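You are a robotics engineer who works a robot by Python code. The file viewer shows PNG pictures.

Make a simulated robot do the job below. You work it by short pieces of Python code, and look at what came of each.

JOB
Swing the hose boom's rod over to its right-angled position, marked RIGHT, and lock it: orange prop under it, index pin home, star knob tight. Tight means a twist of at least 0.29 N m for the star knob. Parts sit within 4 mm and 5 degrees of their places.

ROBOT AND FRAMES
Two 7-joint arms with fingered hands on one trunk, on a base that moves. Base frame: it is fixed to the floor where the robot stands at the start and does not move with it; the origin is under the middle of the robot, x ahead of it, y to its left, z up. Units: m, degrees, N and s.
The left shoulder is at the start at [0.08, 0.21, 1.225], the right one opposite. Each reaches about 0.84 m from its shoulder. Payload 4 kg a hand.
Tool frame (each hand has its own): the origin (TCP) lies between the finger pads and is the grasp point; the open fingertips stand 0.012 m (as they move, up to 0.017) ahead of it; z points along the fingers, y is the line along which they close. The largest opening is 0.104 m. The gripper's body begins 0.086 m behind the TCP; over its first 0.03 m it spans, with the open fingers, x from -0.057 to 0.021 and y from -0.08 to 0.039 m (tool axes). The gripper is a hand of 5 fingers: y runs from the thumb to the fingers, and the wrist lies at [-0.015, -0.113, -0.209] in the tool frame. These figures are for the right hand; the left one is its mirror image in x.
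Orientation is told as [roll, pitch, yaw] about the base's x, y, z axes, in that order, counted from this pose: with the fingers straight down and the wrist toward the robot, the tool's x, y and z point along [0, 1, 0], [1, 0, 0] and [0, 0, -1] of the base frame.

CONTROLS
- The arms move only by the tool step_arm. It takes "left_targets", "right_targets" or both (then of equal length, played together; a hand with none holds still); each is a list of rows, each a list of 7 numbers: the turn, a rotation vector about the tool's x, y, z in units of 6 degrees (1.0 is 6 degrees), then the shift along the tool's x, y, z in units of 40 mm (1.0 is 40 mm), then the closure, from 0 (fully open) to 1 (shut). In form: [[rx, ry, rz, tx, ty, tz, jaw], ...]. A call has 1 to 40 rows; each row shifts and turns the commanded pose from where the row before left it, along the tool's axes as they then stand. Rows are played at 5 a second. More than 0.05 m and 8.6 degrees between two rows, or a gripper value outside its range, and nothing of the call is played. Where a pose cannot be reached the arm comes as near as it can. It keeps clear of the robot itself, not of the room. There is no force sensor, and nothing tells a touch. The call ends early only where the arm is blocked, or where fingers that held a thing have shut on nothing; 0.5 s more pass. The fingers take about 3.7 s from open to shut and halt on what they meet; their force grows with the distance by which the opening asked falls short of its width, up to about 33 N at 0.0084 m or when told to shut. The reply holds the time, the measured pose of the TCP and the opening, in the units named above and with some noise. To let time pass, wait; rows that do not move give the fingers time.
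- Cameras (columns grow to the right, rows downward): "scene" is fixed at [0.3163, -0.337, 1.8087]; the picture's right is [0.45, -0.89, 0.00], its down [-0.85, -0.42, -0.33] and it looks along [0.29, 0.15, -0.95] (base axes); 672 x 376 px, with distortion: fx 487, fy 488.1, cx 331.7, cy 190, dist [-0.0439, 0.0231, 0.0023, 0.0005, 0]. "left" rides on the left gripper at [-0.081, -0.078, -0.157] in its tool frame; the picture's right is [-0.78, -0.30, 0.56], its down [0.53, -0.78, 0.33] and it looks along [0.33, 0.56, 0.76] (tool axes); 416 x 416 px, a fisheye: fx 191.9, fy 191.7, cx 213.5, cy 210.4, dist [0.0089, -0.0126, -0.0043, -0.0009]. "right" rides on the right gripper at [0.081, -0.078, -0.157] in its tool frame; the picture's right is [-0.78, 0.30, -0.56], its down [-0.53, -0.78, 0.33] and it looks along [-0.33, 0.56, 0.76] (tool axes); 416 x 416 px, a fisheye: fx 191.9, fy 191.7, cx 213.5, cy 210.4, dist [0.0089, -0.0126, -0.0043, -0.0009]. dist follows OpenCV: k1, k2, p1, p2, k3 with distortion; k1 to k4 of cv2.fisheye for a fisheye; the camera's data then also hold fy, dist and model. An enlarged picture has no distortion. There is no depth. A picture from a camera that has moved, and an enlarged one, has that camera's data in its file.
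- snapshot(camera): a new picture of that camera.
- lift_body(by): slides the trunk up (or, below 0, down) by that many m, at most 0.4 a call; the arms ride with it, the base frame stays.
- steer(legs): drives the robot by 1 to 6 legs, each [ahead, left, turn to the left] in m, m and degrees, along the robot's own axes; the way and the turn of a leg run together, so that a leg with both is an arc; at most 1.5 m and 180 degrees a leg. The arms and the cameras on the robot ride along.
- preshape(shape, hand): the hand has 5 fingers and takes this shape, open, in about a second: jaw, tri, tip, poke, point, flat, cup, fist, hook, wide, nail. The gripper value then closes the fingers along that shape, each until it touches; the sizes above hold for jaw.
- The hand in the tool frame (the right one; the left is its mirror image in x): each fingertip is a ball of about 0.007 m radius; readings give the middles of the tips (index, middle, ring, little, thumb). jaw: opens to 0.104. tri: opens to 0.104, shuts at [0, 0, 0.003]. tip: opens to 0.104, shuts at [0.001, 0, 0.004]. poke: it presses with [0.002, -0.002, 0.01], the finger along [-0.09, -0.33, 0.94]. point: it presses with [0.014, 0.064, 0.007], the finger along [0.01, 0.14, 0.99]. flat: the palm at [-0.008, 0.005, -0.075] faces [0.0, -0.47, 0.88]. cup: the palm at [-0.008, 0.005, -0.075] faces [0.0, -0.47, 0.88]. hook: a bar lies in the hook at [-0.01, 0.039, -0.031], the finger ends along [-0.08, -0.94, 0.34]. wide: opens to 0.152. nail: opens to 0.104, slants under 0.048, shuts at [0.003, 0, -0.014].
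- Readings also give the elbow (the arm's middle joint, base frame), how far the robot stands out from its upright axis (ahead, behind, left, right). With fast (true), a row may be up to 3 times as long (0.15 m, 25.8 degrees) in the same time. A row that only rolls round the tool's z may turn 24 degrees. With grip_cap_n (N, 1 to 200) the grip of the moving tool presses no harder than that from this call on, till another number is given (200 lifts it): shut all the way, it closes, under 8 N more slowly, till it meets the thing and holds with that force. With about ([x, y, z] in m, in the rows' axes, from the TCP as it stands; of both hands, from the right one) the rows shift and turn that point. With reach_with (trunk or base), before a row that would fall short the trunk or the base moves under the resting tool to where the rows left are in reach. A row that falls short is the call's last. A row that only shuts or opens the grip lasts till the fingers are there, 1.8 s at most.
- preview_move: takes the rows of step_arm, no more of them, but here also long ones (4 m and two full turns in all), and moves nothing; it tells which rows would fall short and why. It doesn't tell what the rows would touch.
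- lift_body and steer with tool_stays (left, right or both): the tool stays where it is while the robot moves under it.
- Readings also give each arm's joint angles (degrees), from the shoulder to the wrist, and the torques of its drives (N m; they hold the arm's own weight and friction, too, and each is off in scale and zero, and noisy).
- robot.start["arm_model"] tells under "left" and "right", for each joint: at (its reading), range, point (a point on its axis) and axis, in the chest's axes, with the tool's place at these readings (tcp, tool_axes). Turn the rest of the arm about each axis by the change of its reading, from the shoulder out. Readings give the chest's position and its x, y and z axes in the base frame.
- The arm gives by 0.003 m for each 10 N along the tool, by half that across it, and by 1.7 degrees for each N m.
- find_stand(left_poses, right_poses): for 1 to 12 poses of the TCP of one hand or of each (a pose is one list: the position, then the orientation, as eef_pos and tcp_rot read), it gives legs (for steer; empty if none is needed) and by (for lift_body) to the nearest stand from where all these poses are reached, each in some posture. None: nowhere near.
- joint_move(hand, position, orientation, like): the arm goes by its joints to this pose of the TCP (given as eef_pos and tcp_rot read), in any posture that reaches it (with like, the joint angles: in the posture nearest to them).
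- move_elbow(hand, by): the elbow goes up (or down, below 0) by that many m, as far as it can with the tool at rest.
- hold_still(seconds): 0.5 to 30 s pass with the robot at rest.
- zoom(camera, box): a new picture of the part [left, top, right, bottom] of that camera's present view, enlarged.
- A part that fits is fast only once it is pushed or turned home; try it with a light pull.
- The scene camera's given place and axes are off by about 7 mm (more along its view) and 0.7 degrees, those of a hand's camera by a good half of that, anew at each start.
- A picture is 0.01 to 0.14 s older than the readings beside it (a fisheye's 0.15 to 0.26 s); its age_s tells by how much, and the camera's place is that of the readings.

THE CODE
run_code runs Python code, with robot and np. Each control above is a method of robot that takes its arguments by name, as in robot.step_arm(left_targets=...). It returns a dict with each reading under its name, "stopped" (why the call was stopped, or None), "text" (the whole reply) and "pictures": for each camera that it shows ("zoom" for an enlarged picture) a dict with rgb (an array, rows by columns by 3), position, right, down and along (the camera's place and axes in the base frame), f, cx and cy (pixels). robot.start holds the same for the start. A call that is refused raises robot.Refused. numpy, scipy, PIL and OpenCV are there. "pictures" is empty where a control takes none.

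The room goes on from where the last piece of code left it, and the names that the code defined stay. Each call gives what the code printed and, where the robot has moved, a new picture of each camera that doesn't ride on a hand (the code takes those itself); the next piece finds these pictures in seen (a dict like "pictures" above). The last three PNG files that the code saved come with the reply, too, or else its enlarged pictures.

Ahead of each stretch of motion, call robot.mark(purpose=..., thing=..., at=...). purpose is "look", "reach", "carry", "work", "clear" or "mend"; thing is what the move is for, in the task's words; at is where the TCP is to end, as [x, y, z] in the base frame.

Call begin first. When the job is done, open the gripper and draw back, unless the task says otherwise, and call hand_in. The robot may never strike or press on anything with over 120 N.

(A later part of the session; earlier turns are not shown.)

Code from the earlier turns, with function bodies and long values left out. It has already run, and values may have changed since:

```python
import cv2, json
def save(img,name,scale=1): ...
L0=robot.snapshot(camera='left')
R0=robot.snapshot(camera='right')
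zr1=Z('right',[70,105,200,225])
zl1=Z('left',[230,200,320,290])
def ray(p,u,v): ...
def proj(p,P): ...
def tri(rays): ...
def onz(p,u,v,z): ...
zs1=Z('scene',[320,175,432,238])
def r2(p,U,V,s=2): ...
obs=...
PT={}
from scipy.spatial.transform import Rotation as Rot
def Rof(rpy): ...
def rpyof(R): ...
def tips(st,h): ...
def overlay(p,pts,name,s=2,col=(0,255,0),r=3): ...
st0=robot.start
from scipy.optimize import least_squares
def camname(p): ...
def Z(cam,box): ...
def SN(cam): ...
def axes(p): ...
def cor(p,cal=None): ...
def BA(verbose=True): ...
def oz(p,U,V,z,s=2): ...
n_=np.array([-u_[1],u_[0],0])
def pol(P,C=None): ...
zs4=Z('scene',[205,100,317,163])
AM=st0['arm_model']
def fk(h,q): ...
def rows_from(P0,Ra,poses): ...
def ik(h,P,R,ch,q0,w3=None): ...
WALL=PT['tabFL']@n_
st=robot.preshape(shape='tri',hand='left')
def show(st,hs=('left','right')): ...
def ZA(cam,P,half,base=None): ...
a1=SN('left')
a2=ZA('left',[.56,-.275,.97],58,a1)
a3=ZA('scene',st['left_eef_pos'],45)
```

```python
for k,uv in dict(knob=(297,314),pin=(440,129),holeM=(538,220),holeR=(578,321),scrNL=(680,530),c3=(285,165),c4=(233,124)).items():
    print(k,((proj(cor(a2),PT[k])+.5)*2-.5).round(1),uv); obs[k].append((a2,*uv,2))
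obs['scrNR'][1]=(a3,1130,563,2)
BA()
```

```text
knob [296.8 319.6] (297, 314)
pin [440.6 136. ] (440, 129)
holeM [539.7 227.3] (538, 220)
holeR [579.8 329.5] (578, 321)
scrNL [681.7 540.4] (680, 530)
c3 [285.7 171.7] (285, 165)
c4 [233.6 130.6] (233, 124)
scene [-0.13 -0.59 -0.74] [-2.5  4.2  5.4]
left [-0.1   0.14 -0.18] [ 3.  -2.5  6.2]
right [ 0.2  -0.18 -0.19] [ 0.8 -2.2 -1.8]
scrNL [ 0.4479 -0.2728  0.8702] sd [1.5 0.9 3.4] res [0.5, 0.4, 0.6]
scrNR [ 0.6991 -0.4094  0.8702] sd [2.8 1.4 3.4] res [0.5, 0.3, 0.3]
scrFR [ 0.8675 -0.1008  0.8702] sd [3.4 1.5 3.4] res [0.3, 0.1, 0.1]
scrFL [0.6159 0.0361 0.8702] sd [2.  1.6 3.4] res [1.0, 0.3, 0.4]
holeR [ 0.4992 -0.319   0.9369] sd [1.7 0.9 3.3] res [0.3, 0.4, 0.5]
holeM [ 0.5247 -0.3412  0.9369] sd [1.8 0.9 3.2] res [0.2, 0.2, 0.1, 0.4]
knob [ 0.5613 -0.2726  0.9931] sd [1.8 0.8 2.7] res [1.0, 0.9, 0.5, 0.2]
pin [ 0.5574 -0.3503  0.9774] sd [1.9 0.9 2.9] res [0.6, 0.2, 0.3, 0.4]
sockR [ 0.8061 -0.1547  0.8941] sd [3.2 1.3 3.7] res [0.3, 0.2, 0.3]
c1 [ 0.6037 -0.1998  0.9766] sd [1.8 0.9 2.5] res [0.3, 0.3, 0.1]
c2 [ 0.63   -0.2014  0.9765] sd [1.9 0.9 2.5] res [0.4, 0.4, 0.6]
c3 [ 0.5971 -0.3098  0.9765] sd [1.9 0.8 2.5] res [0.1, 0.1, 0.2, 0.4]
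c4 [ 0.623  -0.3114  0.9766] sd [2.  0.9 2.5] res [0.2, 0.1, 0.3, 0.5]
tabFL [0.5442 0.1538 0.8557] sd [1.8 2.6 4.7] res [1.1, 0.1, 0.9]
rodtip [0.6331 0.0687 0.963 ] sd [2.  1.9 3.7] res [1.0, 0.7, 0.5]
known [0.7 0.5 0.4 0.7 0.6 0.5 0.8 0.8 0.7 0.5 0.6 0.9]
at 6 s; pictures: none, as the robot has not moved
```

```python
from scipy.spatial.transform import Slerp
CMD={'left':[np.array([0.5674,-0.3038,1.1737]),Rof([0.1,0.05,-30.55]),0.0],'right':[np.array([0.4069,-0.4410,1.1064]),Rof([-0.15,0.15,-0.4]),0.0]}
LOG=[]
def seg(a,b,step=.03,ang=7.5,n=None):
    Pa,Ra,ja=a;Pb,Rb,jb=b;Pb=np.array(Pb,float)
    th=np.degrees(Rot.from_matrix(Ra.T@Rb).magnitude())
    n=n or max(1,int(np.ceil(max(np.linalg.norm(Pb-Pa)/step,th/ang)-1e-6)))
    sl=Slerp([0,1],Rot.from_matrix([Ra,Rb]))
    return [(Pa+(Pb-Pa)*t,sl(t).as_matrix(),ja+(jb-ja)*t) for t in np.linspace(0,1,n+1)[1:]]
def path(h,*wps):
    cur=CMD[h];out=[]
    for w in wps:
        P,rpy,j=w[:3];kw=w[3] if len(w)>3 else {}
        R=cur[1] if rpy is None else (Rof([0,0,rpy]) if np.isscalar(rpy) else (Rof(rpy) if np.ndim(rpy)==1 else rpy))
        b=(cur[0] if P is None else np.array(P,float),R,cur[2] if j is None else j)
        out+=seg(cur,b,**kw);cur=b
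    return out
def go(left=None,right=None,preview=False,quiet=False,**kw):
    global st
    d={h:list(p) for h,p in(('left',left),('right',right)) if p}
    n=max(len(p) for p in d.values())
    for h in d: d[h]+= [d[h][-1]]*(n-len(d[h]))
    args={h+'_targets':rows_from(CMD[h][0],CMD[h][1],d[h]) for h in d}
    pv=robot.preview_move(**args)['text']
    if preview or 'every row is in reach' not in pv:
        print('PREVIEW',pv);return None
    st=robot.step_arm(**args,**kw)
    for h in d: CMD[h]=list(d[h][-1])
    LOG.append(({h:list(CMD[h]) for h in CMD},{k:v for k,v in st.items() if k!='pictures'}))
    if st['stopped']: print('STOPPED',st['text'])
    if not quiet:
        show(st,list(d))
        for h in d: print(h,'err mm',((np.array(st[h+'_eef_pos'])-CMD[h][0])*1000).round(1),'rot',Rot.from_matrix(Rof(st[h+'_tcp_rot'])@CMD[h][1].T).as_rotvec(degrees=True).round(2))
    return st
def cl(w): return float(np.clip(1-w/.104,0,1))
K=PT['knob']
robot.mark(purpose="reach",thing="star knob",at=[K[0],K[1],0.99])
go(left=path('left',([K[0],K[1],1.025],-120,cl(.062))))
print(st['chest position'],st['pictures'].keys())
b1=SN('left');save(b1['rgb'],'a.png',2)
b2=ZA('left',[.55,-.295,.97],62,b1);overlay(cor(b2),list(tips(st,'left'))+[K],'b.png')
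b3=ZA('right',[.55,-.28,.98],52);overlay(cor(b3),list(tips(st,'left'))+[K],'c.png')
```

```text
t 9.3 stopped None
left [0.5614, -0.2699, 1.0269] [-0.1, -0.1, -119.8] w 0.0618 
  q [-11.2, 62.6, 9.7, 58.7, 30.8, -112.5, -68.7] 
  tau [-0.18, 14.83, 1.41, 4.3, 0.77, 0.2, 0.03] elbow [0.4133, -0.047, 1.0683] 
  tips [[-0.0088, 0.0379, 0.0045], [0.0089, 0.0381, 0.004], [0.0247, -0.0076, -0.056], [0.0373, -0.0085, -0.0614], [-0.0003, -0.0393, 0.0021]]
left err mm [0.1 2.7 1.9] rot [-0.04  0.14  0.2 ]
[0.0544, -0.0176, 1.2256] dict_keys([])
at 9 s; pictures: scene, a.png, b.png, c.png
```

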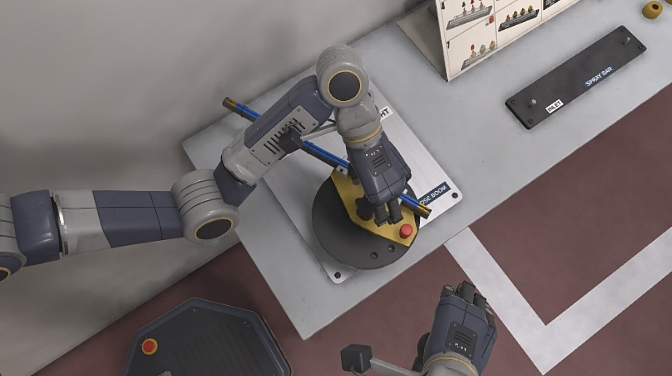

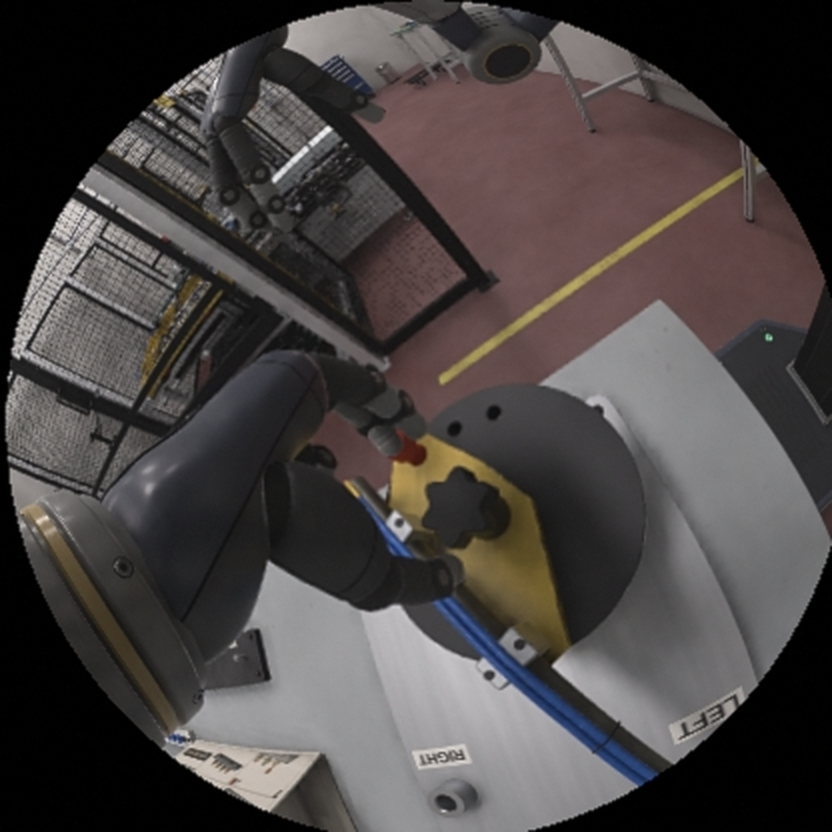

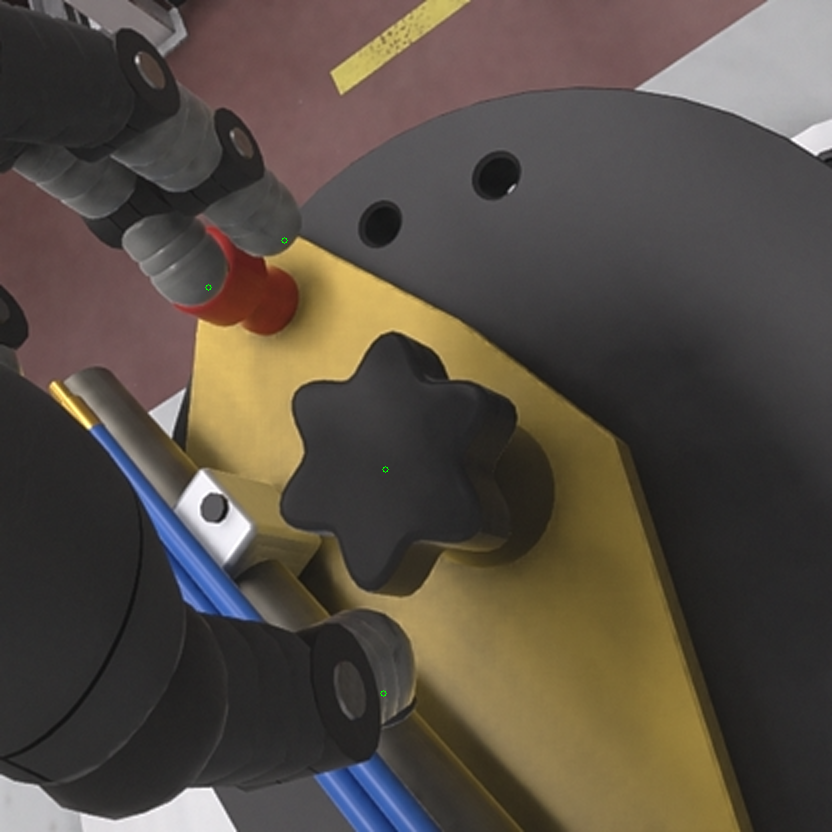

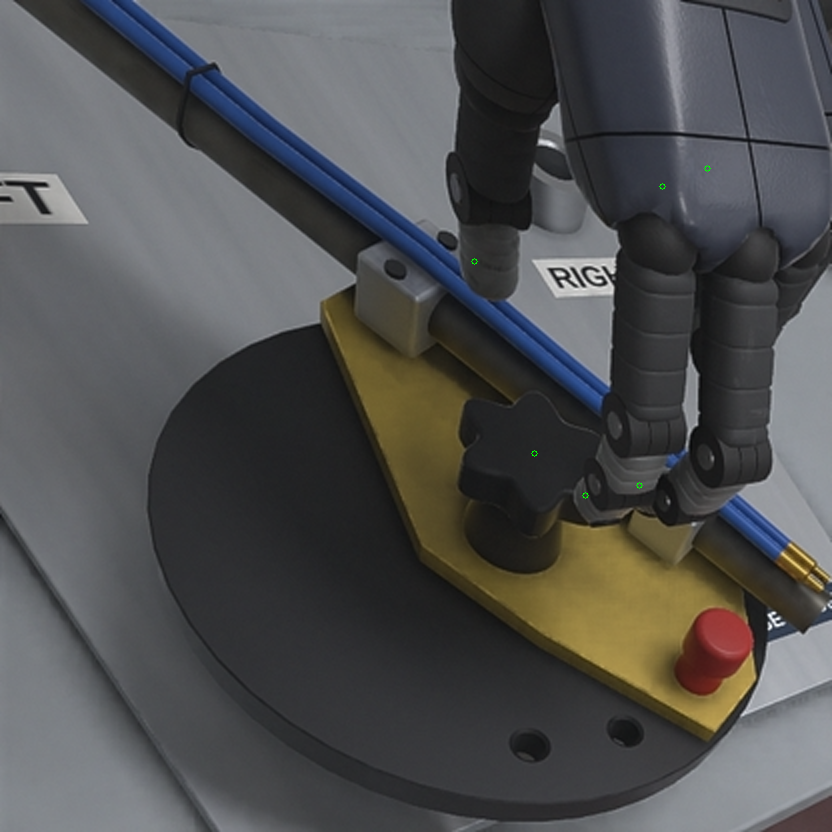

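```python
MOUNT={}
for h,pic in(('left',L0['pictures']['left']),('right',R0['pictures']['right'])):
    print(Rof(st0[h+'_tcp_rot']).T@axes(pic), Rof(st0[h+'_tcp_rot']).T@(pic['position']-st0[h+'_eef_pos']))
al=np.array([0.3335,0.5565,0.7610]);dn=np.array([0.5346,-0.7765,0.3330]);al/=np.linalg.norm(al);dn-=al*(al@dn);dn/=np.linalg.norm(dn)
MOUNT['left']=(np.array([np.cross(dn,al),dn,al]).T,np.array([-0.081,-0.078,-0.157]))
m=np.array([-1,1,1]);MOUNT['right']=(np.array([np.cross(dn*m,al*m),dn*m,al*m]).T,np.array([0.081,-0.078,-0.157]))
def tcp_of(p):
    Mr,Mt=MOUNT[p['cam']];R=axes(p)@Mr.T;return np.array(p['position'])-R@Mt,R
for p in [b1,b2]+[SN('left') for i in range(4)]:
    P,R=tcp_of(p);print(P.round(4),rpyof(R).round(2))
print(CMD['left'][0])
st=robot.hold_still(seconds=.5);show(st)
```

```text
[[-0.77655463  0.53502069  0.33273978]
 [-0.29640389 -0.77625033  0.55639928]
 [ 0.55597449  0.33344907  0.761383  ]] [-0.08082673 -0.0787     -0.15664131]
[[-0.77584269 -0.53502137 -0.33439535]
 [ 0.29592018 -0.77667001  0.55607098]
 [-0.5572247   0.33246928  0.76089737]] [ 0.08167645 -0.07877669 -0.15832044]
[ 0.5599 -0.2723  1.0283] [  -0.18   -0.18 -119.76]
[ 0.5599 -0.2723  1.0283] [  -0.18   -0.18 -119.76]
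[ 0.5599 -0.2723  1.0283] [  -0.18   -0.18 -119.76]
[ 0.5599 -0.2723  1.0283] [  -0.18   -0.18 -119.76]
[ 0.5599 -0.2723  1.0283] [  -0.18   -0.18 -119.76]
[ 0.5599 -0.2723  1.0283] [  -0.18   -0.18 -119.76]
[ 0.56131242 -0.27261684  1.025     ]
t 9.8 stopped None
left [0.5613, -0.2698, 1.0267] [-0.1, -0.1, -119.8] w 0.0618 
  q [-11.2, 62.6, 9.7, 58.6, 30.8, -112.5, -68.7] 
  tau [-0.29, 15.23, 1.3, 3.95, 0.77, 0.32, -0.01] elbow [0.4133, -0.047, 1.0683] 
  tips [[-0.0088, 0.0379, 0.0045], [0.0089, 0.0381, 0.004], [0.0247, -0.0076, -0.056], [0.0373, -0.0085, -0.0614], [-0.0003, -0.0393, 0.0021]]
right [0.4058, -0.4396, 1.1068] [-0.3, 0.2, -0.4] w 0.1036 
  q [33.1, 62.6, -34.0, 98.2, 53.1, -105.6, 1.2] 
  tau [-0.43, 12.74, 3.2, 2.79, 0.21, 0.77, 0.04] elbow [0.1171, -0.4738, 1.0728] 
  tips [[0.0058, 0.0584, 0.0033], [-0.0108, 0.058, 0.0043], [-0.0274, 0.0589, 0.0008], [-0.0436, 0.057, -0.0192], [-0.0003, -0.0591, 0.0024]]
at 10 s; pictures: scene
```

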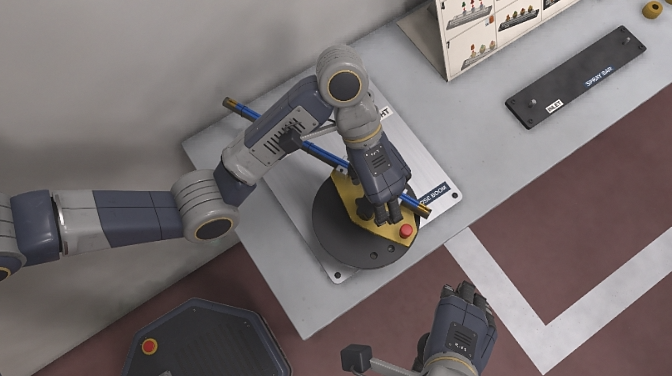

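```python
for p in (a1,zl1,zr1,b3,SN('right')):
    P,R=tcp_of(p);print(p['cam'],P.round(4),rpyof(R).round(2))
def px(p,P,s=2): return ((proj(cor(p),P)+.5)*s-.5).round(1)
def add(p,d,s=2):
    for k,uv in d.items():
        if k in PT: print(k,px(p,PT[k],s),uv)
        obs.setdefault(k,[]).append((p,*uv,s))
add(b2,dict(knob=(381,461),holeM=(380,223),holeR=(496,175),c3=(212,507)))
add(b3,dict(knob=(533,452),holeM=(625,732),holeR=(529,746),pin=(723,632),c1=(395,268)))
b4=ZA('left',PT['sockR'],30);b5=ZA('left',PT['c1'],35)
BA()
overlay(cor(b4),[PT['sockR']],'a.png');overlay(cor(b5),[PT['c1'],PT['c2']],'b.png')
def circ(C,r,z=None,n=24,a0=0): return [np.array([C[0]+r*np.cos(a),C[1]+r*np.sin(a),C[2] if z is None else z]) for a in np.radians(a0)+np.arange(n)*2*np.pi/n]
overlay(cor(b2),circ(PT['knob'],.0235,n=6,a0=31)+circ(PT['knob'],.0235,PT['knob'][2]-.014,n=6,a0=31),'c.png')
```

```text
left [ 0.5671 -0.3053  1.1741] [  0.14   0.12 -30.42]
left [0.5908 0.0122 1.1744] [ 0.06  0.02 -0.03]
right [ 0.4117 -0.4355  1.1067] [ 0.04  0.13 -0.01]
right [ 0.4072 -0.4387  1.1074] [-0.17  0.24 -0.4 ]
right [ 0.4072 -0.4387  1.1074] [-0.17  0.23 -0.4 ]
knob [384.9 468.5] (381, 461)
holeM [383.9 237. ] (380, 223)
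holeR [499.7 189.4] (496, 175)
c3 [217.6 522.4] (212, 507)
knob [534.  452.7] (533, 452)
holeM [623.6 732.9] (625, 732)
holeR [527.8 747.2] (529, 746)
pin [722.6 634.2] (723, 632)
c1 [391.5 268.5] (395, 268)
scene [-0.23 -0.64 -0.66] [-2.2  3.5  5.5]
left [-0.13  0.26 -0.13] [ 2.7 -2.5  4.5]
right [ 0.17 -0.2  -0.16] [ 1.  -2.2 -3.1]
scrNL [ 0.4462 -0.2729  0.8733] sd [0.8 0.7 2.3] res [0.7, 0.5, 0.6]
scrNR [ 0.6962 -0.4091  0.8733] sd [1.4 1.1 2.2] res [0.7, 0.3, 0.4]
scrFR [ 0.864  -0.102   0.8733] sd [1.9 1.1 2.2] res [0.2, 0.1, 0.1]
scrFL [0.6139 0.0348 0.8732] sd [1.1 1.1 2.2] res [1.1, 0.3, 0.4]
holeR [ 0.4971 -0.3189  0.9409] sd [0.6 0.6 1.4] res [0.1, 0.3, 0.6, 0.5, 0.4]
holeM [ 0.5224 -0.3411  0.9408] sd [0.6 0.6 1.3] res [0.5, 0.0, 0.5, 0.5, 0.5, 0.3]
knob [ 0.5599 -0.2726  0.995 ] sd [0.6 0.5 1.3] res [1.0, 0.6, 1.1, 0.5, 0.9, 0.4]
pin [ 0.5554 -0.35    0.9805] sd [0.9 0.6 1.7] res [0.9, 0.3, 0.2, 0.5, 0.6]
sockR [ 0.8032 -0.1556  0.8969] sd [2.  0.9 2.9] res [0.3, 0.2, 0.3]
c1 [ 0.6018 -0.2004  0.9793] sd [0.8 0.6 1.3] res [0.2, 0.5, 0.1, 0.8]
c2 [ 0.6279 -0.2019  0.9792] sd [0.9 0.7 1.3] res [0.5, 0.4, 0.6]
c3 [ 0.5949 -0.31    0.9793] sd [0.7 0.6 1.3] res [0.4, 0.2, 0.4, 0.3, 0.8]
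c4 [ 0.6208 -0.3115  0.9793] sd [0.8 0.6 1.3] res [0.4, 0.1, 0.2, 0.5]
tabFL [0.5427 0.1523 0.8586] sd [1.3 2.3 4.1] res [1.2, 0.0, 0.9]
rodtip [0.6314 0.0674 0.9653] sd [1.4 1.6 3.1] res [1.0, 0.7, 0.5]
known [0.8 0.3 0.2 0.5 0.9 0.6 1.  1.1 0.5 0.5 0.6 1. ]
at 10 s; pictures: a.png, b.png, c.png
```

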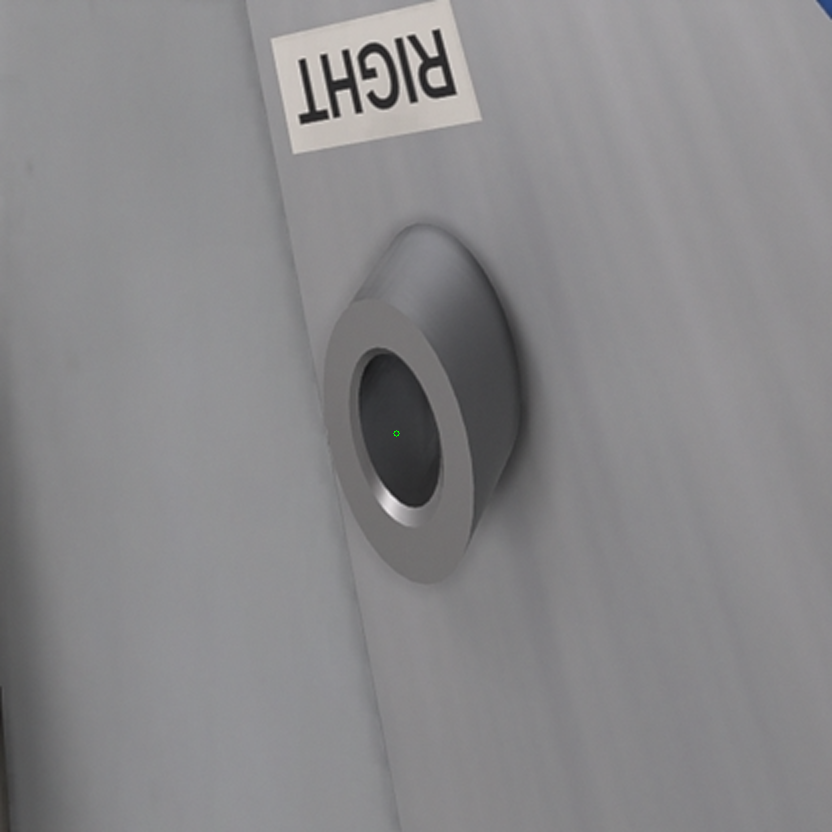

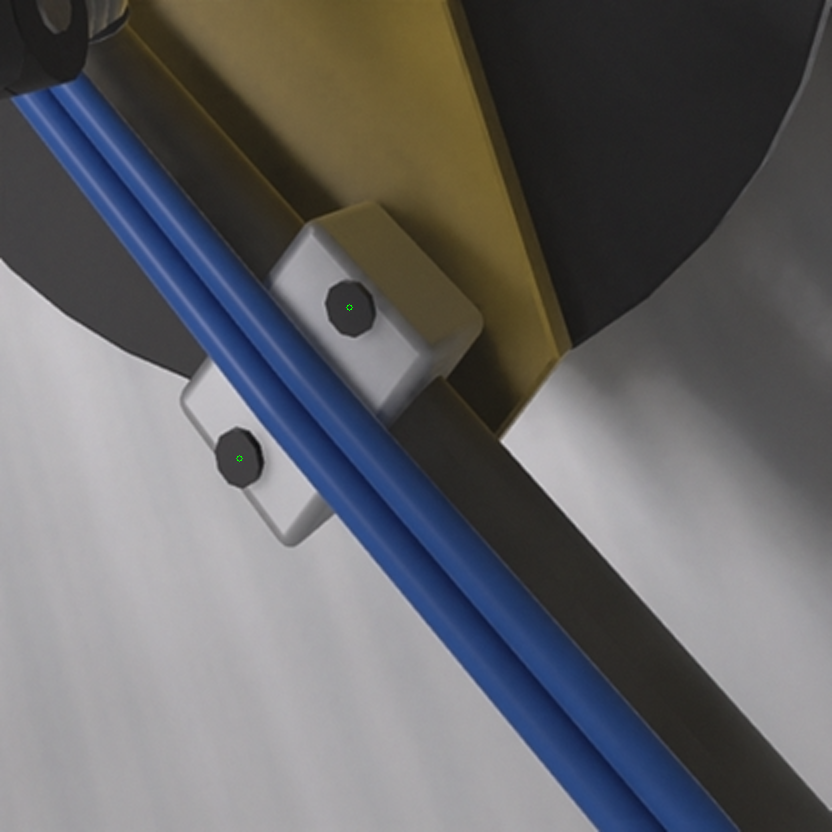

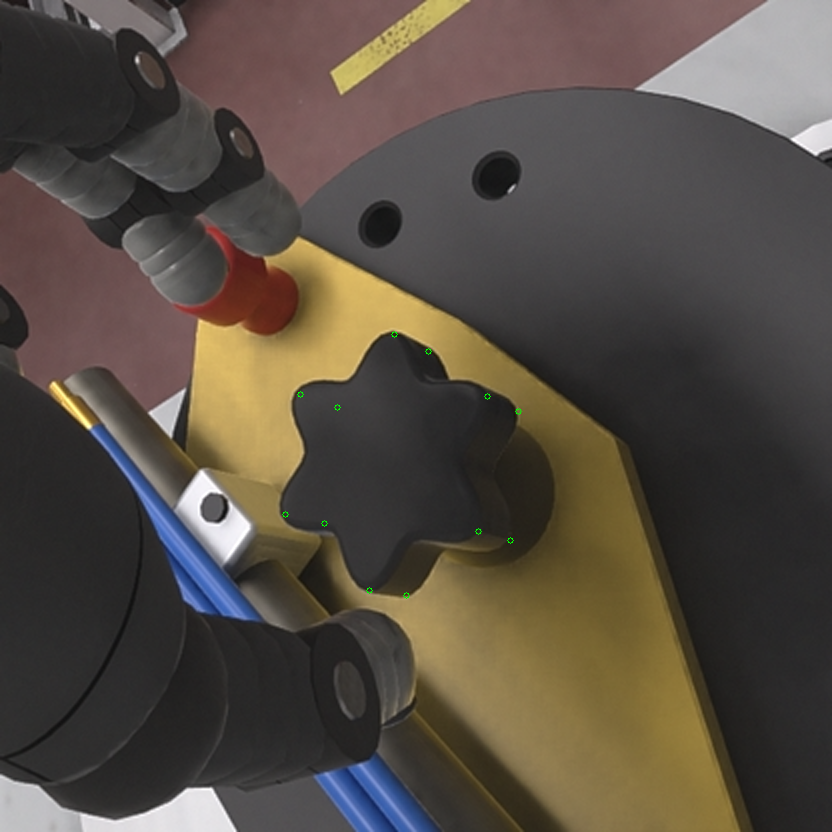

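```python
add(b4,dict(sockR=(395,434)));add(b5,dict(c1=(349,308),c2=(238,458)));BA(False)
def actual(h):
    P,R=tcp_of(SN(h));return P,R
def sync(h,rot=True):
    P,R=actual(h);CMD[h][0]=P
    if rot: CMD[h][1]=R
def dirv(a): return np.array([np.cos(np.radians(a)),np.sin(np.radians(a)),0])
sync('left')
KC=np.array([0.5602,-0.2724,0.991])
def kp(yaw,z=0.991): 
    P=KC+.0015*dirv(yaw);P[2]=z;return P
robot.mark(purpose="reach",thing="star knob",at=list(kp(-119)))
go(left=path('left',(kp(-119),-119,cl(.058),dict(n=3))))
free_st=st
go(left=path('left',(None,None,1.0)),grip_cap_n=30)
P,R=actual('left');print(P.round(4),rpyof(R).round(2))
def tipsA(h):
    P,R=actual(h);return P+np.array(st[h+'_fingertips'])@R.T
c1=ZA('left',KC,42);overlay(cor(c1),list(tipsA('left'))+circ(KC,.0235,.995,n=6,a0=31),'a.png')
c2=ZA('right',KC,25);save(c2['rgb'],'b.png',2)
```

```text
sockR [395.9 433.4] (395, 434)
c1 [349.1 307.2] (349, 308)
c2 [238.7 457.9] (238, 458)
t 10.9 stopped None
left [0.5614, -0.2715, 0.9912] [0.3, 0.0, -119.2] w 0.0584 
  q [-11.3, 58.0, 9.3, 59.4, 30.5, -108.6, -70.7] 
  tau [0.09, 15.62, 1.19, 4.1, 0.76, 0.29, 0.01] elbow [0.4051, -0.0441, 1.05] 
  tips [[-0.009, 0.0358, 0.0042], [0.0078, 0.0353, 0.0034], [0.0247, -0.0076, -0.056], [0.0373, -0.0085, -0.0614], [0.0002, -0.037, 0.0035]]
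left err mm [1.9 2.2 0.2] rot [-0.15 -0.26 -0.2 ]
t 12.6 stopped None
left [0.5609, -0.2718, 0.9907] [0.3, 0.0, -119.2] w 0.0315 
  q [-11.3, 57.9, 9.3, 59.6, 30.5, -108.6, -70.7] 
  tau [1.13, 14.74, 1.42, 4.17, 0.39, -0.04, -0.05] elbow [0.4047, -0.0392, 1.0498] 
  tips [[-0.0098, 0.0248, 0.0044], [0.0101, 0.0256, 0.0043], [0.0251, -0.007, -0.0601], [0.0362, -0.008, -0.0663], [-0.0001, -0.0243, 0.0032]]
left err mm [ 1.4  1.9 -0.3] rot [-0.15 -0.26 -0.2 ]
[ 0.5597 -0.2726  0.9904] [   0.39    0.14 -119.22]
at 13 s; pictures: scene, a.png, b.png
```

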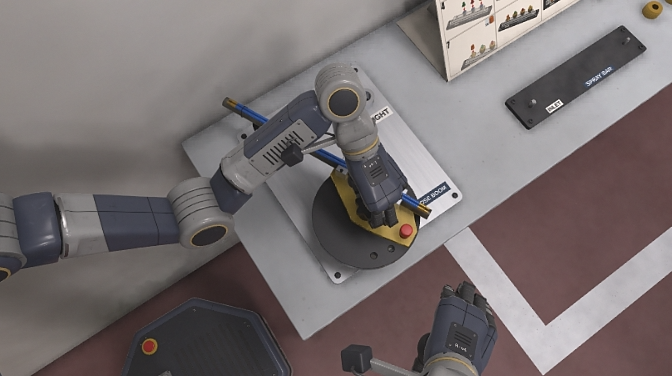

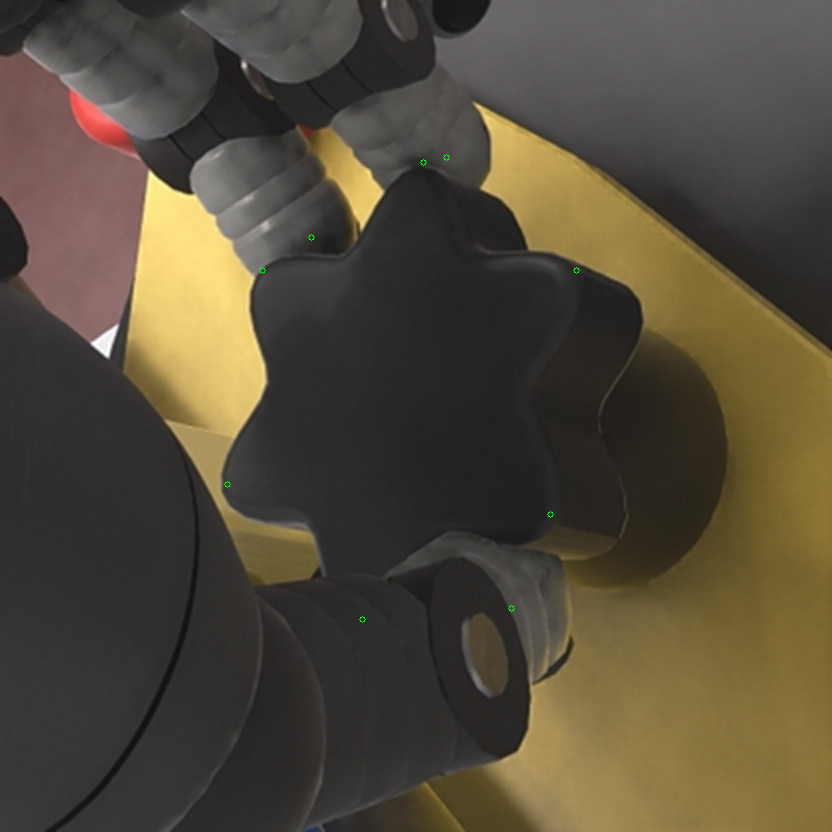

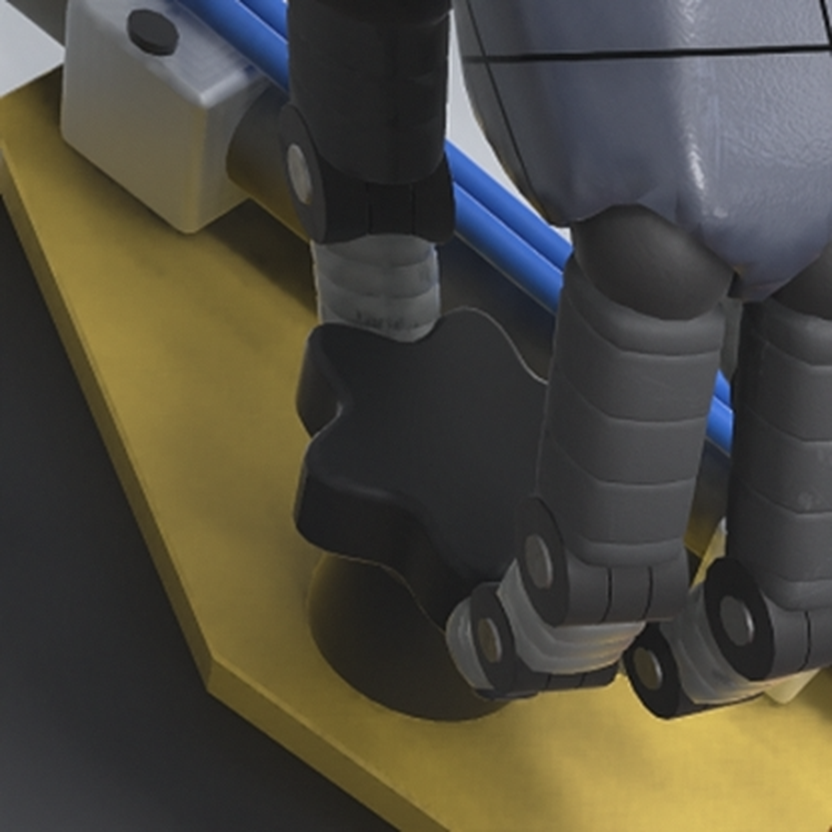

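```python
def arc(y0,y1,d=5,f=kp,j=1.0):
    n=max(1,int(np.ceil(abs(y1-y0)/d-1e-6)));return [(f(y),Rof([0,0,y]),j) for y in np.linspace(y0,y1,n+1)[1:]]
def topview(p,C,z,half=.04,res=.0001):
    q=cor(p);g=np.arange(-half,half,res);X,Y=np.meshgrid(g,-g)
    D=np.stack([C[0]+X,C[1]+Y,np.full_like(X,z)],-1)-q['position']
    u=q['cx']+q['f']*(D@q['right'])/(D@q['along']);v=q['cy']+q['f']*(D@q['down'])/(D@q['along'])
    return cv2.remap(np.ascontiguousarray(p['rgb']).astype(np.uint8),u.astype(np.float32),v.astype(np.float32),cv2.INTER_CUBIC)
def gam(im,g=.6): return (255*(np.asarray(im)/255.)**g).astype(np.uint8)
def knobview(p,a0,z=.995):
    im=gam(topview(p,KC,z,.035))
    for a in a0+60*np.arange(6):
        d=dirv(a);cv2.line(im,(350,350),(int(350+d[0]*260),int(350-d[1]*260)),(0,255,0),1)
    return im
robot.mark(purpose="work",thing="star knob",at=list(kp(-29)))
go(left=arc(-119,-107,3))
P,R=actual('left');print(P.round(4),rpyof(R).round(2))
c3=ZA('left',KC,42)
save(np.hstack([knobview(c1,31),knobview(c3,43)]),'a.png')
```

```text
t 13.8 stopped None
left [0.5608, -0.2721, 0.9907] [-0.1, 0.0, -107.5] w 0.0306 
  q [-12.8, 54.3, 10.6, 66.6, 27.3, -105.3, -60.4] 
  tau [1.28, 13.76, 1.67, 4.32, -0.09, 0.43, -0.06] elbow [0.3944, -0.0348, 1.0368] 
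  tips [[-0.0089, 0.0253, 0.0033], [0.0101, 0.0256, 0.0043], [0.0251, -0.0048, -0.065], [0.0365, -0.0054, -0.0704], [-0.0001, -0.0243, 0.0032]]
left err mm [ 1.   1.7 -0.3] rot [ 0.03  0.1  -0.5 ]
[ 0.5591 -0.273   0.9896] [-1.0000e-02  0.0000e+00 -1.0733e+02]
at 14 s; pictures: scene, a.png
```

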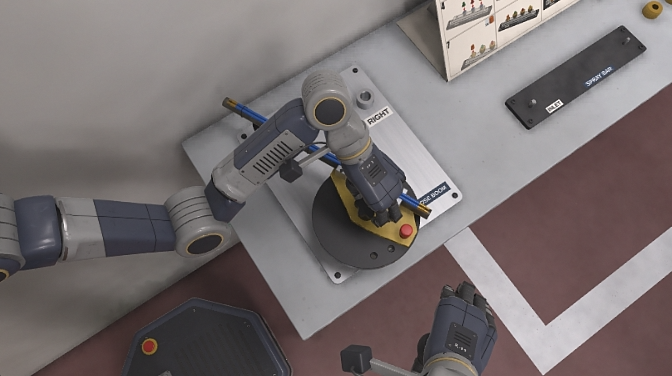

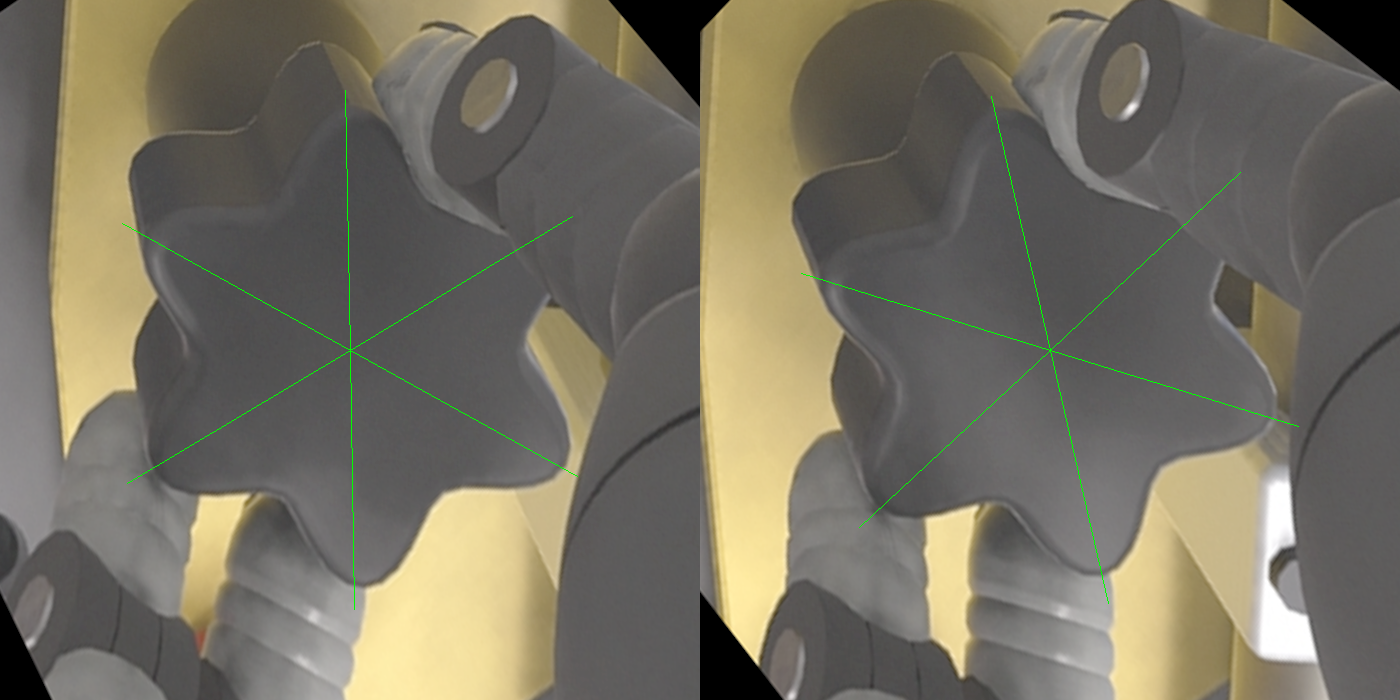

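```python
KC=np.array([0.5607,-0.2720,0.991])
def kp(yaw,z=0.991): 
    P=KC+.0008*dirv(yaw);P[2]=z;return P
go(left=arc(-107,-71,6))
P,R=actual('left');print(P.round(4),rpyof(R).round(2))
c4=ZA('left',KC,42)
go(left=arc(-71,-29,7))
P,R=actual('left');print(P.round(4),rpyof(R).round(2))
c5=ZA('left',KC,42)
save(np.hstack([knobview(c4,79),knobview(c5,121)]),'a.png')
c6=ZA('right',KC,25);save(np.hstack([c2['rgb'],c6['rgb']]),'b.png',1.6)
```

```text
t 15.4 stopped None
left [0.5618, -0.2743, 0.9907] [0.2, -0.1, -71.1] w 0.0299 
  q [-20.3, 45.8, 12.5, 83.2, 9.6, -95.8, -28.0] 
  tau [0.78, 11.97, 0.99, 3.07, -0.32, 0.84, -0.09] elbow [0.3524, -0.0327, 1.0008] 
  tips [[-0.0096, 0.0238, 0.004], [0.0079, 0.0252, 0.0044], [0.0256, -0.0035, -0.0649], [0.0365, -0.0054, -0.0704], [-0.0001, -0.0243, 0.0032]]
left err mm [ 0.6 -0.9 -0.3] rot [-0.03 -0.22 -0.1 ]
[ 0.5622 -0.2759  0.9901] [ 1.600e-01 -2.000e-02 -7.117e+01]
t 17.0 stopped None
left [0.5629, -0.2709, 0.992] [0.3, -0.4, -29.2] w 0.0301 
  q [-29.6, 43.6, 9.6, 86.9, -19.9, -93.8, 14.1] 
  tau [0.82, 11.25, 0.79, 2.6, -0.58, 0.65, 0.02] elbow [0.3217, -0.0428, 0.9931] 
  tips [[-0.0096, 0.0238, 0.004], [0.0079, 0.0252, 0.0044], [0.0256, -0.0035, -0.0649], [0.0365, -0.0054, -0.0704], [-0.0001, -0.0243, 0.0032]]
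left err mm [0.9 1.8 1. ] rot [ 0.07 -0.5  -0.2 ]
[ 0.5628 -0.2741  0.9897] [  0.31  -0.26 -29.18]
at 17 s; pictures: scene, a.png, b.png
```

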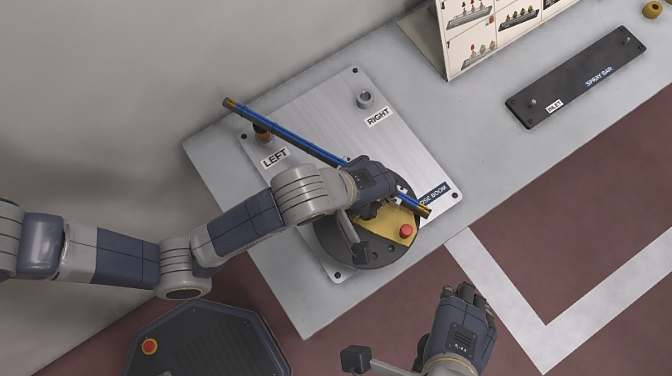

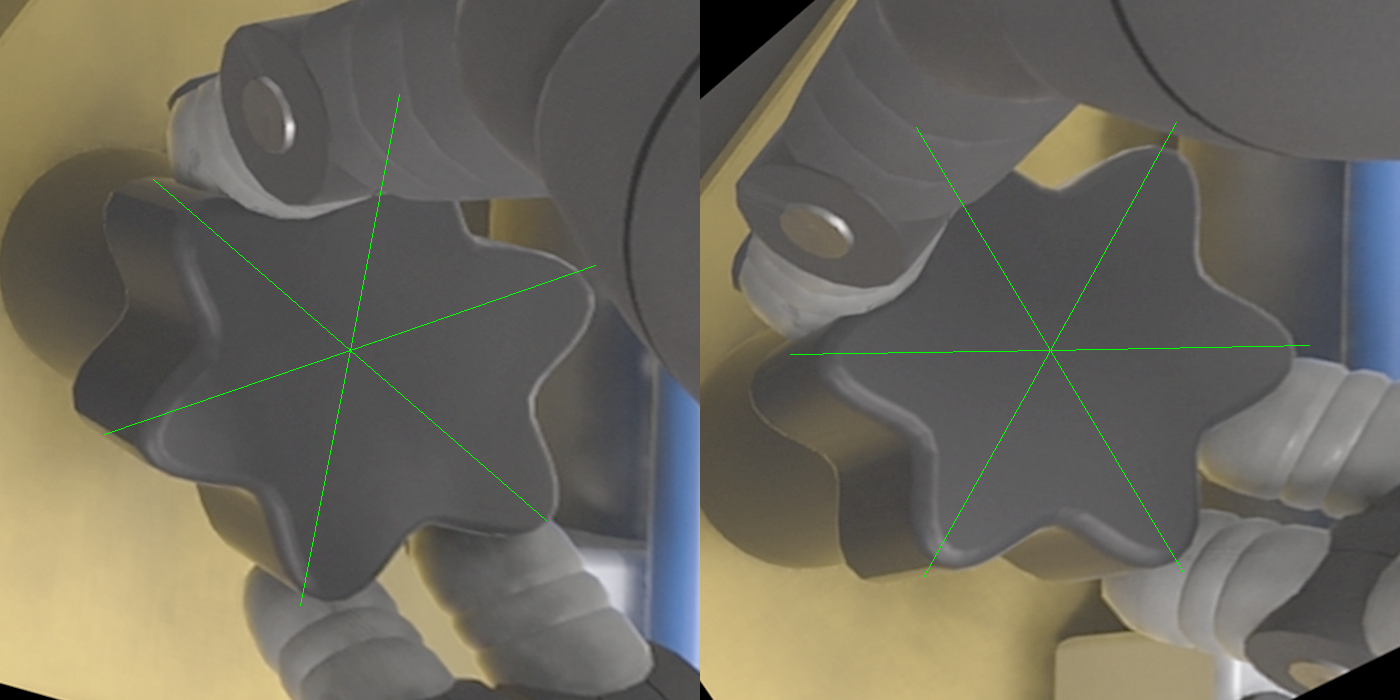

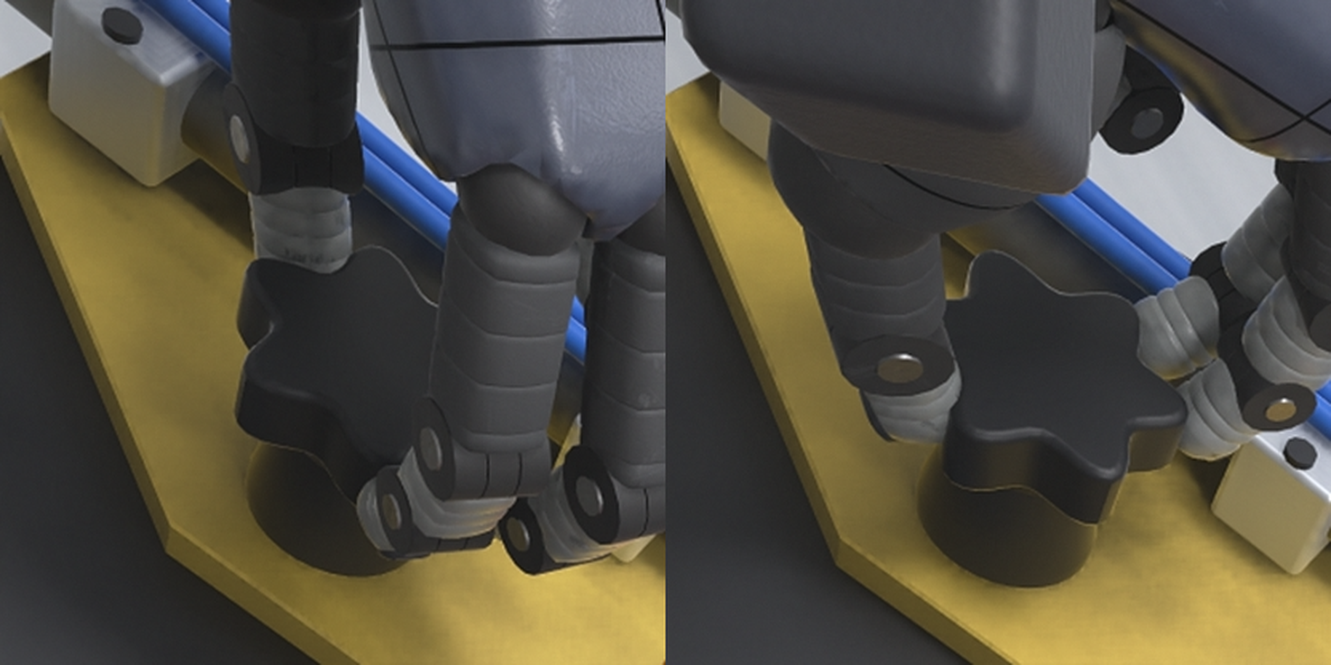

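```python
K=np.array([0.5603,-0.2724,0.995])
ra=(PT['c1']+PT['c2'])/2;rb=(PT['c3']+PT['c4'])/2
rodang=np.degrees(np.arctan2(*(PT['rodtip']-rb)[1::-1]));print(rodang,np.degrees(np.arctan2(*(ra-rb)[1::-1])))
print('ties',[oz(zs4,*uv,.982).round(3) for uv in[(490,78),(857,282),(1288,517)]],'tail',oz(zs1,1310,470,.965).round(3))
G0=rb+dirv(rodang)*0.228;G0[2]=0.968;print(G0,pol(G0,K))
PIN=PT['pin'].copy()
robot.mark(purpose="reach",thing="index pin",at=[PIN[0],PIN[1],0.976])
robot.preshape(shape='tri',hand='right')
pl=path('left',(None,None,cl(.052)),(kp(-29,1.02),None,None,dict(n=2)),([G0[0],G0[1]-.008,1.022],rodang-90,None,dict(step=.04)),([G0[0],G0[1],1.005],None,None))
pr=path('right',(None,None,None,dict(n=2)),([PIN[0],PIN[1],1.018],45,cl(.042),dict(n=len(pl)-2)))
go(left=pl,right=pr)
for h in('left','right'):
    P,R=actual(h);print(h,P.round(4),rpyof(R).round(2),CMD[h][0].round(4))
d1=ZA('right',PIN,45);overlay(cor(d1),list(tipsA('right'))+circ(PIN,.011,n=12)+[PIN,PT['holeM'],PT['holeR'],PT['c3'],K],'a.png')
d2=ZA('left',G0,60);overlay(cor(d2),list(tipsA('left'))+[G0+dirv(rodang)*t+[0,0,-.003] for t in np.arange(-.06,.07,.02)],'b.png')
```

```text
86.42839869403547 86.34641284926575
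ties [array([0.634, 0.02 , 0.982]), array([ 0.629, -0.049,  0.982]), array([ 0.625, -0.129,  0.982])] tail [ 0.604 -0.375  0.965]
[ 0.62206856 -0.08320083  0.968     ] (0.199, 71.9)
t 21.7 stopped None
left [0.6272, -0.0838, 1.0054] [0.0, -0.3, -3.9] w 0.0524 
  q [-16.6, 37.8, 17.8, 103.6, -26.6, -102.5, 11.0] 
  tau [-0.08, 11.28, -0.36, 2.95, -0.1, 0.74, -0.03] elbow [0.3367, -0.0013, 0.9751] 
  tips [[-0.0083, 0.0329, 0.0039], [0.0085, 0.0343, 0.0035], [0.0245, -0.0074, -0.0551], [0.0378, -0.0085, -0.0623], [0.0006, -0.0341, 0.0034]]
right [0.5571, -0.3456, 1.0182] [0.1, -0.1, 45.0] w 0.0405 
  q [9.3, 67.7, -38.0, 56.2, 66.2, -87.9, -45.7] 
  tau [-0.64, 15.55, 3.28, 4.78, 0.85, 0.48, 0.04] elbow [0.2152, -0.4164, 1.098] 
  tips [[0.0089, 0.0272, 0.0041], [-0.0091, 0.0279, 0.0043], [-0.0247, -0.0067, -0.0554], [-0.0368, -0.0077, -0.0614], [-0.0003, -0.0294, 0.0032]]
left err mm [ 5.1 -0.6  0.4] rot [-0.02 -0.3  -0.33]
right err mm [1.7 4.4 0.2] rot [ 0.14 -0.    0.  ]
left [ 0.6278 -0.0853  1.0033] [ 0.14 -0.13 -3.82] [ 0.6221 -0.0832  1.005 ]
right [ 0.5562 -0.3439  1.0182] [-8.000e-02 -2.000e-02  4.498e+01] [ 0.5554 -0.35    1.018 ]
at 22 s; pictures: scene, a.png, b.png
```

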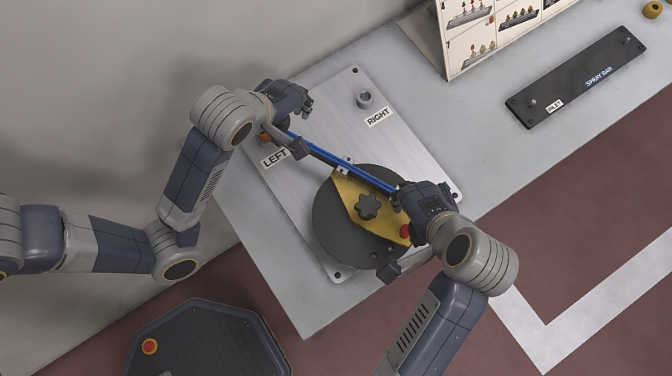

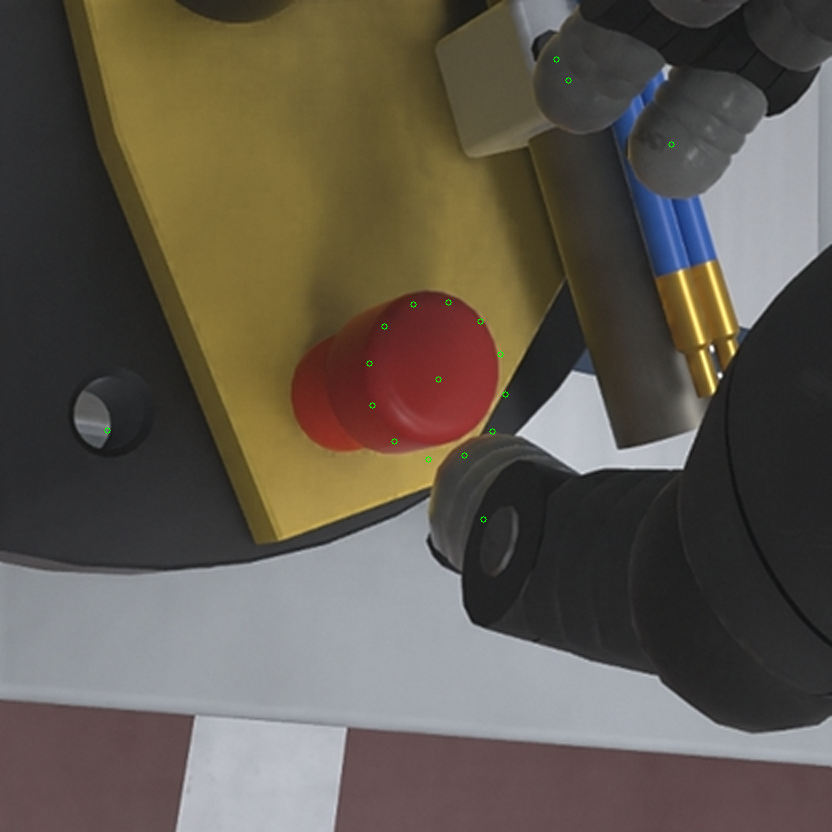

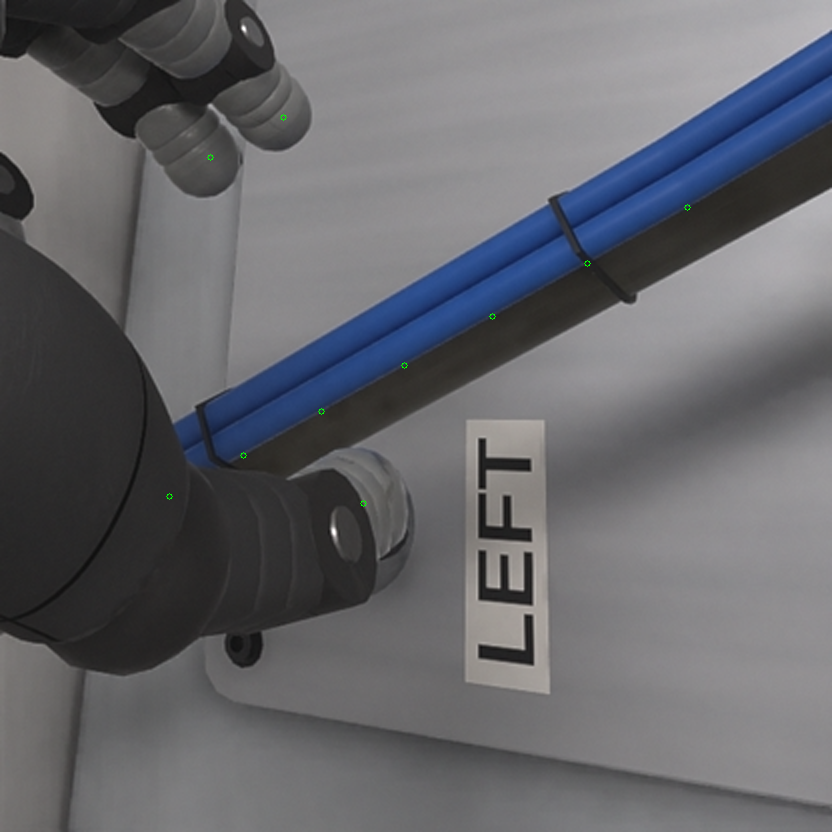

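```python
pin_now=oz(d1,431,364,PIN[2]-.001);print(pin_now,PIN, oz(d1,111,412,PT['holeM'][2]),PT['holeM'])
print(st['chest position'],st['robot x, y, heading'],st['chest axes'])
sync('left');sync('right')
robot.mark(purpose="reach",thing="index pin",at=[pin_now[0],pin_now[1],0.976])
go(left=path('left',(G0+[-.0005,0,0],rodang-90,cl(.044),dict(n=3))),right=path('right',([pin_now[0],pin_now[1],1.0],45,None),([pin_now[0],pin_now[1],.9755],45,cl(.038),dict(n=2))))
for h in('left','right'):
    P,R=actual(h);print(h,P.round(4),rpyof(R).round(2),CMD[h][0].round(4))
d3=ZA('right',PIN,40);overlay(cor(d3),list(tipsA('right'))+circ(PIN,.011,n=12)+[PIN,PT['holeM'],PT['holeR'],PT['c3'],K],'a.png')
d4=ZA('left',G0,50);overlay(cor(d4),list(tipsA('left'))+[G0+dirv(rodang)*t+[0,0,-.003] for t in np.arange(-.06,.07,.02)],'b.png')
d5=ZA('scene',PIN,31);overlay(cor(d5),list(tipsA('right'))+[PIN],'c.png')
```

```text
[ 0.5556004  -0.34780788  0.97949748] [ 0.55540111 -0.35004599  0.98049748] [ 0.52380796 -0.33877473  0.94082298] [ 0.52245767 -0.34108129  0.94082298]
[0.0542, -0.0165, 1.224] [0.0506, -0.012, -30.7] [[0.8613, -0.5081, -0.0031], [0.5081, 0.8613, 0.0001], [0.0026, -0.0017, 1.0]]
t 22.8 stopped None
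left [0.6182, -0.0804, 0.9686] [0.1, -0.1, -3.5] w 0.0424 
  q [-18.0, 30.6, 18.7, 104.8, -25.0, -97.6, 14.4] 
  tau [-0.24, 9.73, 0.1, 3.85, -0.1, 0.79, -0.01] elbow [0.3102, 0.018, 0.9586] 
  tips [[-0.0072, 0.0288, 0.0042], [0.0085, 0.0287, 0.0042], [0.0251, -0.0067, -0.0565], [0.0363, -0.0083, -0.0627], [-0.0003, -0.0286, 0.0032]]
right [0.5552, -0.349, 0.9762] [0.1, -0.1, 45.0] w 0.0387 
  q [10.4, 63.7, -40.2, 55.3, 66.0, -83.8, -49.0] 
  tau [-0.95, 15.35, 3.4, 5.28, 0.79, 0.54, 0.1] elbow [0.2032, -0.4192, 1.0798] 
  tips [[0.0092, 0.0256, 0.004], [-0.0091, 0.0261, 0.004], [-0.0247, -0.0067, -0.0554], [-0.0368, -0.0077, -0.0614], [0.0, -0.0272, 0.0036]]
left err mm [-3.4  2.8  0.6] rot [ 0.09 -0.11  0.07]
right err mm [-0.4 -1.2  0.7] rot [ 0.14 -0.    0.  ]
left [ 0.6179 -0.081   0.9672] [ 0.16  0.01 -3.29] [ 0.6216 -0.0832  0.968 ]
right [ 0.5553 -0.3481  0.9753] [ 2.000e-02 -1.000e-02  4.502e+01] [ 0.5556 -0.3478  0.9755]
at 23 s; pictures: scene, a.png, b.png, c.png
```

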